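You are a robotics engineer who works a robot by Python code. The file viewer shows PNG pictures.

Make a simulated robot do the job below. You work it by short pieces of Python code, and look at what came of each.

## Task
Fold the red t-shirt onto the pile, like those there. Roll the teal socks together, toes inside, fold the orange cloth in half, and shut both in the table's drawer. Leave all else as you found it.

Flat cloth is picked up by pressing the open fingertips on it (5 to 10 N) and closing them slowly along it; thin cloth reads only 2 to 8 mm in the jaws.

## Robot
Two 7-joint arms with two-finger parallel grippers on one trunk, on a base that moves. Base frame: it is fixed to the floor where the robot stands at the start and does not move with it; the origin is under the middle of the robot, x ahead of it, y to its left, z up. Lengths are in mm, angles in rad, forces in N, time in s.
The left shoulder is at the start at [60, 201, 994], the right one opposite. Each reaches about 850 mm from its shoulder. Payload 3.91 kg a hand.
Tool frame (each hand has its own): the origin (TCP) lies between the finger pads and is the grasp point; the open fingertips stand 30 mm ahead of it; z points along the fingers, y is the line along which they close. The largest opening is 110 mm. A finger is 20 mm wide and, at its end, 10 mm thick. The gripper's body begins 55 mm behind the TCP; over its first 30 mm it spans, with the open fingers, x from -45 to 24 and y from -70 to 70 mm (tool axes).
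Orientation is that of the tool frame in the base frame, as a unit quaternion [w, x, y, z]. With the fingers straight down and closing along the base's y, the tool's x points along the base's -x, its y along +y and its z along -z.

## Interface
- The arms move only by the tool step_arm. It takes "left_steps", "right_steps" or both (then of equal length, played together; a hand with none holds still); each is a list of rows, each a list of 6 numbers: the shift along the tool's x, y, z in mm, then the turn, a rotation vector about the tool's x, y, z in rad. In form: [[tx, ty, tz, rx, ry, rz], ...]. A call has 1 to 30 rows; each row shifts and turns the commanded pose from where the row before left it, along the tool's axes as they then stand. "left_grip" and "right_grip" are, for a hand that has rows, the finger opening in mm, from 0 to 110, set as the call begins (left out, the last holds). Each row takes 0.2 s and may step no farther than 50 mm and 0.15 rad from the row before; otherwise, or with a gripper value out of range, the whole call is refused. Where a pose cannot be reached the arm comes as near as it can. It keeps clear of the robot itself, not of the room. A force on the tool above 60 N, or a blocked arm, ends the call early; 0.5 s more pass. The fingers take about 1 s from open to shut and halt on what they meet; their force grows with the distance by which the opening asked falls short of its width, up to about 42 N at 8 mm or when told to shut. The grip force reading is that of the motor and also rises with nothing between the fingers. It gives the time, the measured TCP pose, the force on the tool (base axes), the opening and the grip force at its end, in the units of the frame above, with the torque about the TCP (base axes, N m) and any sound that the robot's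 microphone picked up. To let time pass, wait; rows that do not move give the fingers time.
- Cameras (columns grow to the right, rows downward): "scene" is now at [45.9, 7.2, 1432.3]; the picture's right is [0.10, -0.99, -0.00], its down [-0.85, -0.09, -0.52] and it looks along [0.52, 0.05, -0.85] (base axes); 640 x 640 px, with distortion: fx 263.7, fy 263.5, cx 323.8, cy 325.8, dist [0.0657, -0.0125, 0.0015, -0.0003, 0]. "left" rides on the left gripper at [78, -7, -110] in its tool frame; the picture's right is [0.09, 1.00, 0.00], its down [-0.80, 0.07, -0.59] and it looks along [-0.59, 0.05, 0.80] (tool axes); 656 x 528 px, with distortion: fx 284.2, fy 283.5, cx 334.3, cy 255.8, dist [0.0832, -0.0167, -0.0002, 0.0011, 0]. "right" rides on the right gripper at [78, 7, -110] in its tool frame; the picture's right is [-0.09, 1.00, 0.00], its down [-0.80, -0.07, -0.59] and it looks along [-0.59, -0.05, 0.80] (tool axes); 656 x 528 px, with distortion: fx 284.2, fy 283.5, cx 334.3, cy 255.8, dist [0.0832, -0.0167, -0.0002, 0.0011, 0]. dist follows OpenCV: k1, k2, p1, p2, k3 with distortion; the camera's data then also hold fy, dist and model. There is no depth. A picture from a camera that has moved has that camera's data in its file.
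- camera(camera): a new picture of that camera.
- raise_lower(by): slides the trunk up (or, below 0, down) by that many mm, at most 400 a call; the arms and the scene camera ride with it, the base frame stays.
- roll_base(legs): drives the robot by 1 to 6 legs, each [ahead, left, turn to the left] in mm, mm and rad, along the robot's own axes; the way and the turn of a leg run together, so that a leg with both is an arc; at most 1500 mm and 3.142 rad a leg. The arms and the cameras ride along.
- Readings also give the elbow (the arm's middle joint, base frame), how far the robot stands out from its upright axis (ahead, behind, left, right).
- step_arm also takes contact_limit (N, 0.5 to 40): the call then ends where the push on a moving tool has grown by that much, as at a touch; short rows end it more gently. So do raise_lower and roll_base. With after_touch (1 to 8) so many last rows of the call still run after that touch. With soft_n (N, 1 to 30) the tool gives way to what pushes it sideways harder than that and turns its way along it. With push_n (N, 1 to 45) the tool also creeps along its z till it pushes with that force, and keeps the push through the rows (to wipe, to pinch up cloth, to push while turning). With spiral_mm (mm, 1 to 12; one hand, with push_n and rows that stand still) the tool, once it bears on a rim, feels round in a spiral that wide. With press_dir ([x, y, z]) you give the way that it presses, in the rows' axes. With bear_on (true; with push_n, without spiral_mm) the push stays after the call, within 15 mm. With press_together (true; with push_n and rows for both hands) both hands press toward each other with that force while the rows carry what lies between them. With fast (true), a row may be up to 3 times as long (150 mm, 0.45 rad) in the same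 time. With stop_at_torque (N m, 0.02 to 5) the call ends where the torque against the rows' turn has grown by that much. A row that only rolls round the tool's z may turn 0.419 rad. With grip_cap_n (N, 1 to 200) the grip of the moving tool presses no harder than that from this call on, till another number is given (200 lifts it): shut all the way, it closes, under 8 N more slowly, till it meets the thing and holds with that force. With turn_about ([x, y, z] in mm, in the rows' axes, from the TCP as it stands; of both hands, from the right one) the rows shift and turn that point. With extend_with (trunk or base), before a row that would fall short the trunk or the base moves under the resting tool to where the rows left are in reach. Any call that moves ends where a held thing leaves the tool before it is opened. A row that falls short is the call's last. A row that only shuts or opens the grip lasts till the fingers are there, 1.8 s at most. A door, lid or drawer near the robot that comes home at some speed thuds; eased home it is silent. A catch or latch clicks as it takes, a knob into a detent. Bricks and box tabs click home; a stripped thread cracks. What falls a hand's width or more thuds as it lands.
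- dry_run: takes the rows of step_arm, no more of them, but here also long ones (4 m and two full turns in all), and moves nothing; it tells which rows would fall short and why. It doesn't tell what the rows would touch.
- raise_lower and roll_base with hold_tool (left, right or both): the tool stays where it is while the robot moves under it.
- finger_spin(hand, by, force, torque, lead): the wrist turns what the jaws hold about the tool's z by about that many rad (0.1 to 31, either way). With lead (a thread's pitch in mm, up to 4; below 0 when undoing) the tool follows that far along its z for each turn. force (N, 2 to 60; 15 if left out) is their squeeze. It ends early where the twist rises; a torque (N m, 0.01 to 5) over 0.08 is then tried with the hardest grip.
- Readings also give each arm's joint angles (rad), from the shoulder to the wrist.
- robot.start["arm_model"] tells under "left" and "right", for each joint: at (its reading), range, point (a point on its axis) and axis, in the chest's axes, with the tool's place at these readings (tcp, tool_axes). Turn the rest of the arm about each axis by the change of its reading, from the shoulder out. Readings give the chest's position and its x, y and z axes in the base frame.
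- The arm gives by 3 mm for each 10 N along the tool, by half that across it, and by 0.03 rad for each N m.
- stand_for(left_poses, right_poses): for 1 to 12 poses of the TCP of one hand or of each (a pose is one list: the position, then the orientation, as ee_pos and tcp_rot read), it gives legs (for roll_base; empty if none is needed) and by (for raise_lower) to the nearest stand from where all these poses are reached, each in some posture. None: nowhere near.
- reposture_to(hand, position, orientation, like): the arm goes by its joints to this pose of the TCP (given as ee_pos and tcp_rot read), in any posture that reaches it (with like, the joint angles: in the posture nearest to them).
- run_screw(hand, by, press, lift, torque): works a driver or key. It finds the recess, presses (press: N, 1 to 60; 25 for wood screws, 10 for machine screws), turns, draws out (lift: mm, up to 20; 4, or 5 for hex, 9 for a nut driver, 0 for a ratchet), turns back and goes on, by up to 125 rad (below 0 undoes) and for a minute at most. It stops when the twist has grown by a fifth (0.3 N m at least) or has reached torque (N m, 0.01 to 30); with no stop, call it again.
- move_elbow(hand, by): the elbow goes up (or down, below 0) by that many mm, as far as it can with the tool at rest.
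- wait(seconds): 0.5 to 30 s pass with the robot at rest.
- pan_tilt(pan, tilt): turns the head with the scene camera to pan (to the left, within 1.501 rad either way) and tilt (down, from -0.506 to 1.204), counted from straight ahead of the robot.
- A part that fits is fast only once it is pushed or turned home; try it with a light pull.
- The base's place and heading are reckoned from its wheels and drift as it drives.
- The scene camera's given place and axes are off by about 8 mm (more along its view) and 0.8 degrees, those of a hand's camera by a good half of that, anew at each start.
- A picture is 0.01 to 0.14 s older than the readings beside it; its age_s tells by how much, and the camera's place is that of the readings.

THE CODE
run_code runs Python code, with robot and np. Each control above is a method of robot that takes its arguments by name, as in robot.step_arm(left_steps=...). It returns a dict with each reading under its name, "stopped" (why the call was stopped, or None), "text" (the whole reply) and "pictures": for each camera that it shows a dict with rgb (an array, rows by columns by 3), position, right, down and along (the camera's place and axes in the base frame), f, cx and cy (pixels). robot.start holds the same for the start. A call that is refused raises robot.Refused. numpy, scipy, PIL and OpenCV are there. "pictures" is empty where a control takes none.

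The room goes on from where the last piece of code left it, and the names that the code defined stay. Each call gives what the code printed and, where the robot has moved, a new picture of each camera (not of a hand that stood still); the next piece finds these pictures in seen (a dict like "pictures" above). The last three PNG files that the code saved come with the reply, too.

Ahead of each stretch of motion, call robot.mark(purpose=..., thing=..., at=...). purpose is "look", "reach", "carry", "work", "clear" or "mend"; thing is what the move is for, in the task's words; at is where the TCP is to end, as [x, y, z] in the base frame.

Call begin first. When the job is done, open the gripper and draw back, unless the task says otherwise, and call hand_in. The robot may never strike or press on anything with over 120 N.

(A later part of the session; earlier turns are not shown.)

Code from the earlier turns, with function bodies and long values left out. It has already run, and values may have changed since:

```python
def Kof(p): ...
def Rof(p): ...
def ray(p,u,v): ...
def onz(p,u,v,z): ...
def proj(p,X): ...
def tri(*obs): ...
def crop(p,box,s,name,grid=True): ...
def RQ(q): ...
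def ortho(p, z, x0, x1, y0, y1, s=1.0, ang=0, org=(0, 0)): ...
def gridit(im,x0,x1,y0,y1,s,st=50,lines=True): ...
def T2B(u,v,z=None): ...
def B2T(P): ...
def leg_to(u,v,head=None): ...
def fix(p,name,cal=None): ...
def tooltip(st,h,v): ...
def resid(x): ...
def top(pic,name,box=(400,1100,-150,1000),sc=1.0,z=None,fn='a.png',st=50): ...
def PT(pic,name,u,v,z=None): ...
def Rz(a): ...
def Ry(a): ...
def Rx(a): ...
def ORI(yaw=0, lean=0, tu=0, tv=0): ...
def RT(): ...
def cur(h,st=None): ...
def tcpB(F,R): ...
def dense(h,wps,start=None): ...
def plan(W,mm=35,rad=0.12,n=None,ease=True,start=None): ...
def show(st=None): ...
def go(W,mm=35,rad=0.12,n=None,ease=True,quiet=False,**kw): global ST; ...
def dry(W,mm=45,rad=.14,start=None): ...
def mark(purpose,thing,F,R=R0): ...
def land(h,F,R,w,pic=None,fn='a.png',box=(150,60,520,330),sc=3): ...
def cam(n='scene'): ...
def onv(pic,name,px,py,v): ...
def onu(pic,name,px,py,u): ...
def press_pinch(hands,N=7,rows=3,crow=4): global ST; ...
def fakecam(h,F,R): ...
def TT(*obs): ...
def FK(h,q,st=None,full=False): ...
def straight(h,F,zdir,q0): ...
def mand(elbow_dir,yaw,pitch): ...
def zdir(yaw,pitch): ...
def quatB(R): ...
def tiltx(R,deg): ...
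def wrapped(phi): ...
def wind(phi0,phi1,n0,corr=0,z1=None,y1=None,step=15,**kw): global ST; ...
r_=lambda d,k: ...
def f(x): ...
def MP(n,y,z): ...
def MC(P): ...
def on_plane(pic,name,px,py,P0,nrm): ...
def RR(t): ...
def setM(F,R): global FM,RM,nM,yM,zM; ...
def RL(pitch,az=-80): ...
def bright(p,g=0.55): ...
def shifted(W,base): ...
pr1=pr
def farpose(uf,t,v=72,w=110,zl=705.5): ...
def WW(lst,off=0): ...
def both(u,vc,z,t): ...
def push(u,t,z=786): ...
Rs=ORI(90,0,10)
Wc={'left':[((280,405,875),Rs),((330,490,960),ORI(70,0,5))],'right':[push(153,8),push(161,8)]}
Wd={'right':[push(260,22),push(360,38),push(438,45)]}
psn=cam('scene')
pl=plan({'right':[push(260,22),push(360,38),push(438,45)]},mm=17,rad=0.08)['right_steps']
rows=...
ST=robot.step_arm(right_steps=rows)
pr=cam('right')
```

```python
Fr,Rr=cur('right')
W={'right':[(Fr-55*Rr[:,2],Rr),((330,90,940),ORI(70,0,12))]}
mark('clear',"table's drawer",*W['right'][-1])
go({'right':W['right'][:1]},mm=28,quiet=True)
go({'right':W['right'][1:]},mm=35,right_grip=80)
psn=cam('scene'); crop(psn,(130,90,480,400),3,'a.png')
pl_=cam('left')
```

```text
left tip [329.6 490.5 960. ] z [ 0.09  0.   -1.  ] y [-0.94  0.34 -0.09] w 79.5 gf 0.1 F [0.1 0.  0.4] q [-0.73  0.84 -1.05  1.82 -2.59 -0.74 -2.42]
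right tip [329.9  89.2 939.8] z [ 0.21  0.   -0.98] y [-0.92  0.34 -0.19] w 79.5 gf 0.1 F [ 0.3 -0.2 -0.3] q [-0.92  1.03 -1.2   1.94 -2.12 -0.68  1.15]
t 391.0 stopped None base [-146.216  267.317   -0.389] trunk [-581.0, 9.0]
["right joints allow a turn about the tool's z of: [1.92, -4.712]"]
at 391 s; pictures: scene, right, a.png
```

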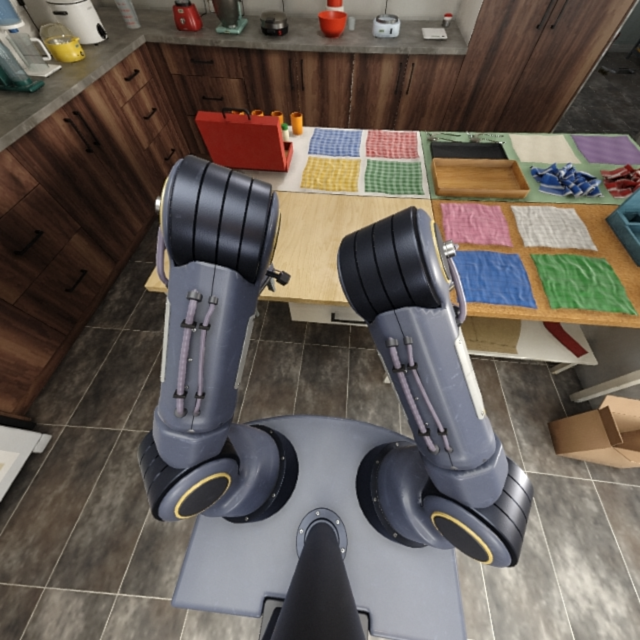

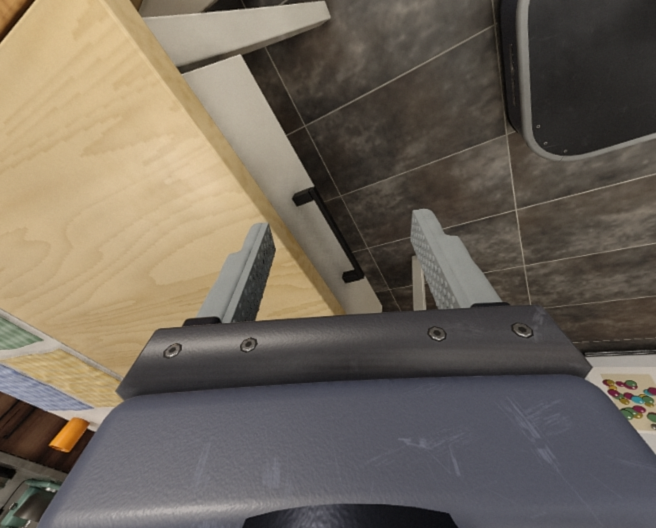

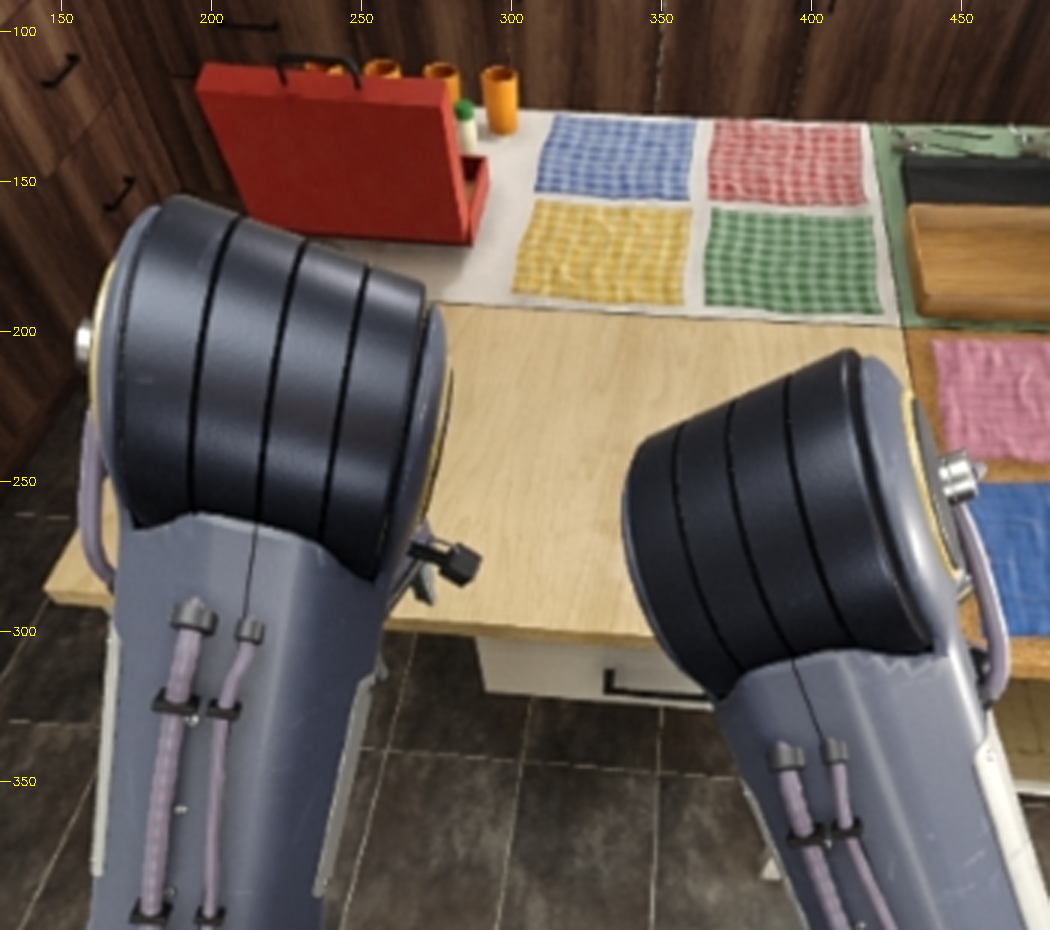

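```python
pr=cam('right'); crop(bright(pr,.7),(270,170,390,300),7,'a.png')
print(PT(pr,'right',292.5,196,z=751),PT(pr,'right',311,187,z=751),'edge',PT(pr,'right',190,100,z=840),PT(pr,'right',250,185,z=840))
```

```text
[457.7 130.5 751. ] [427.3 127.7 751. ] edge [439.6  -4.8 840. ] [438.8  72.2 840. ]
at 391 s; pictures: a.png
```

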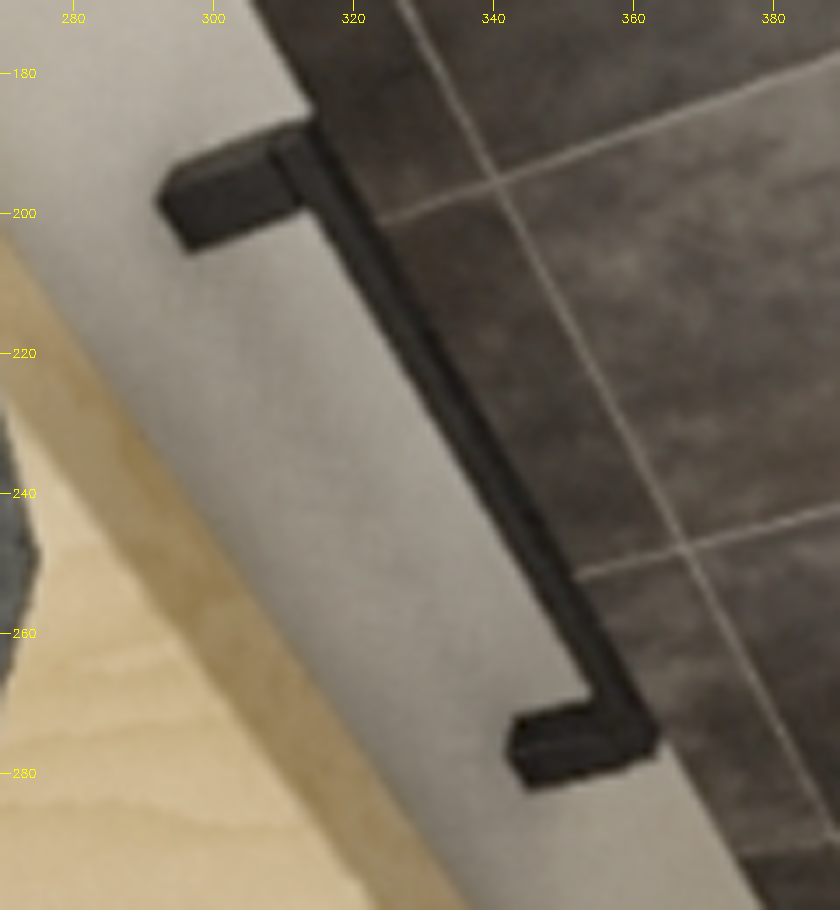

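Request:
hand_in()

```text
Handed in.
```

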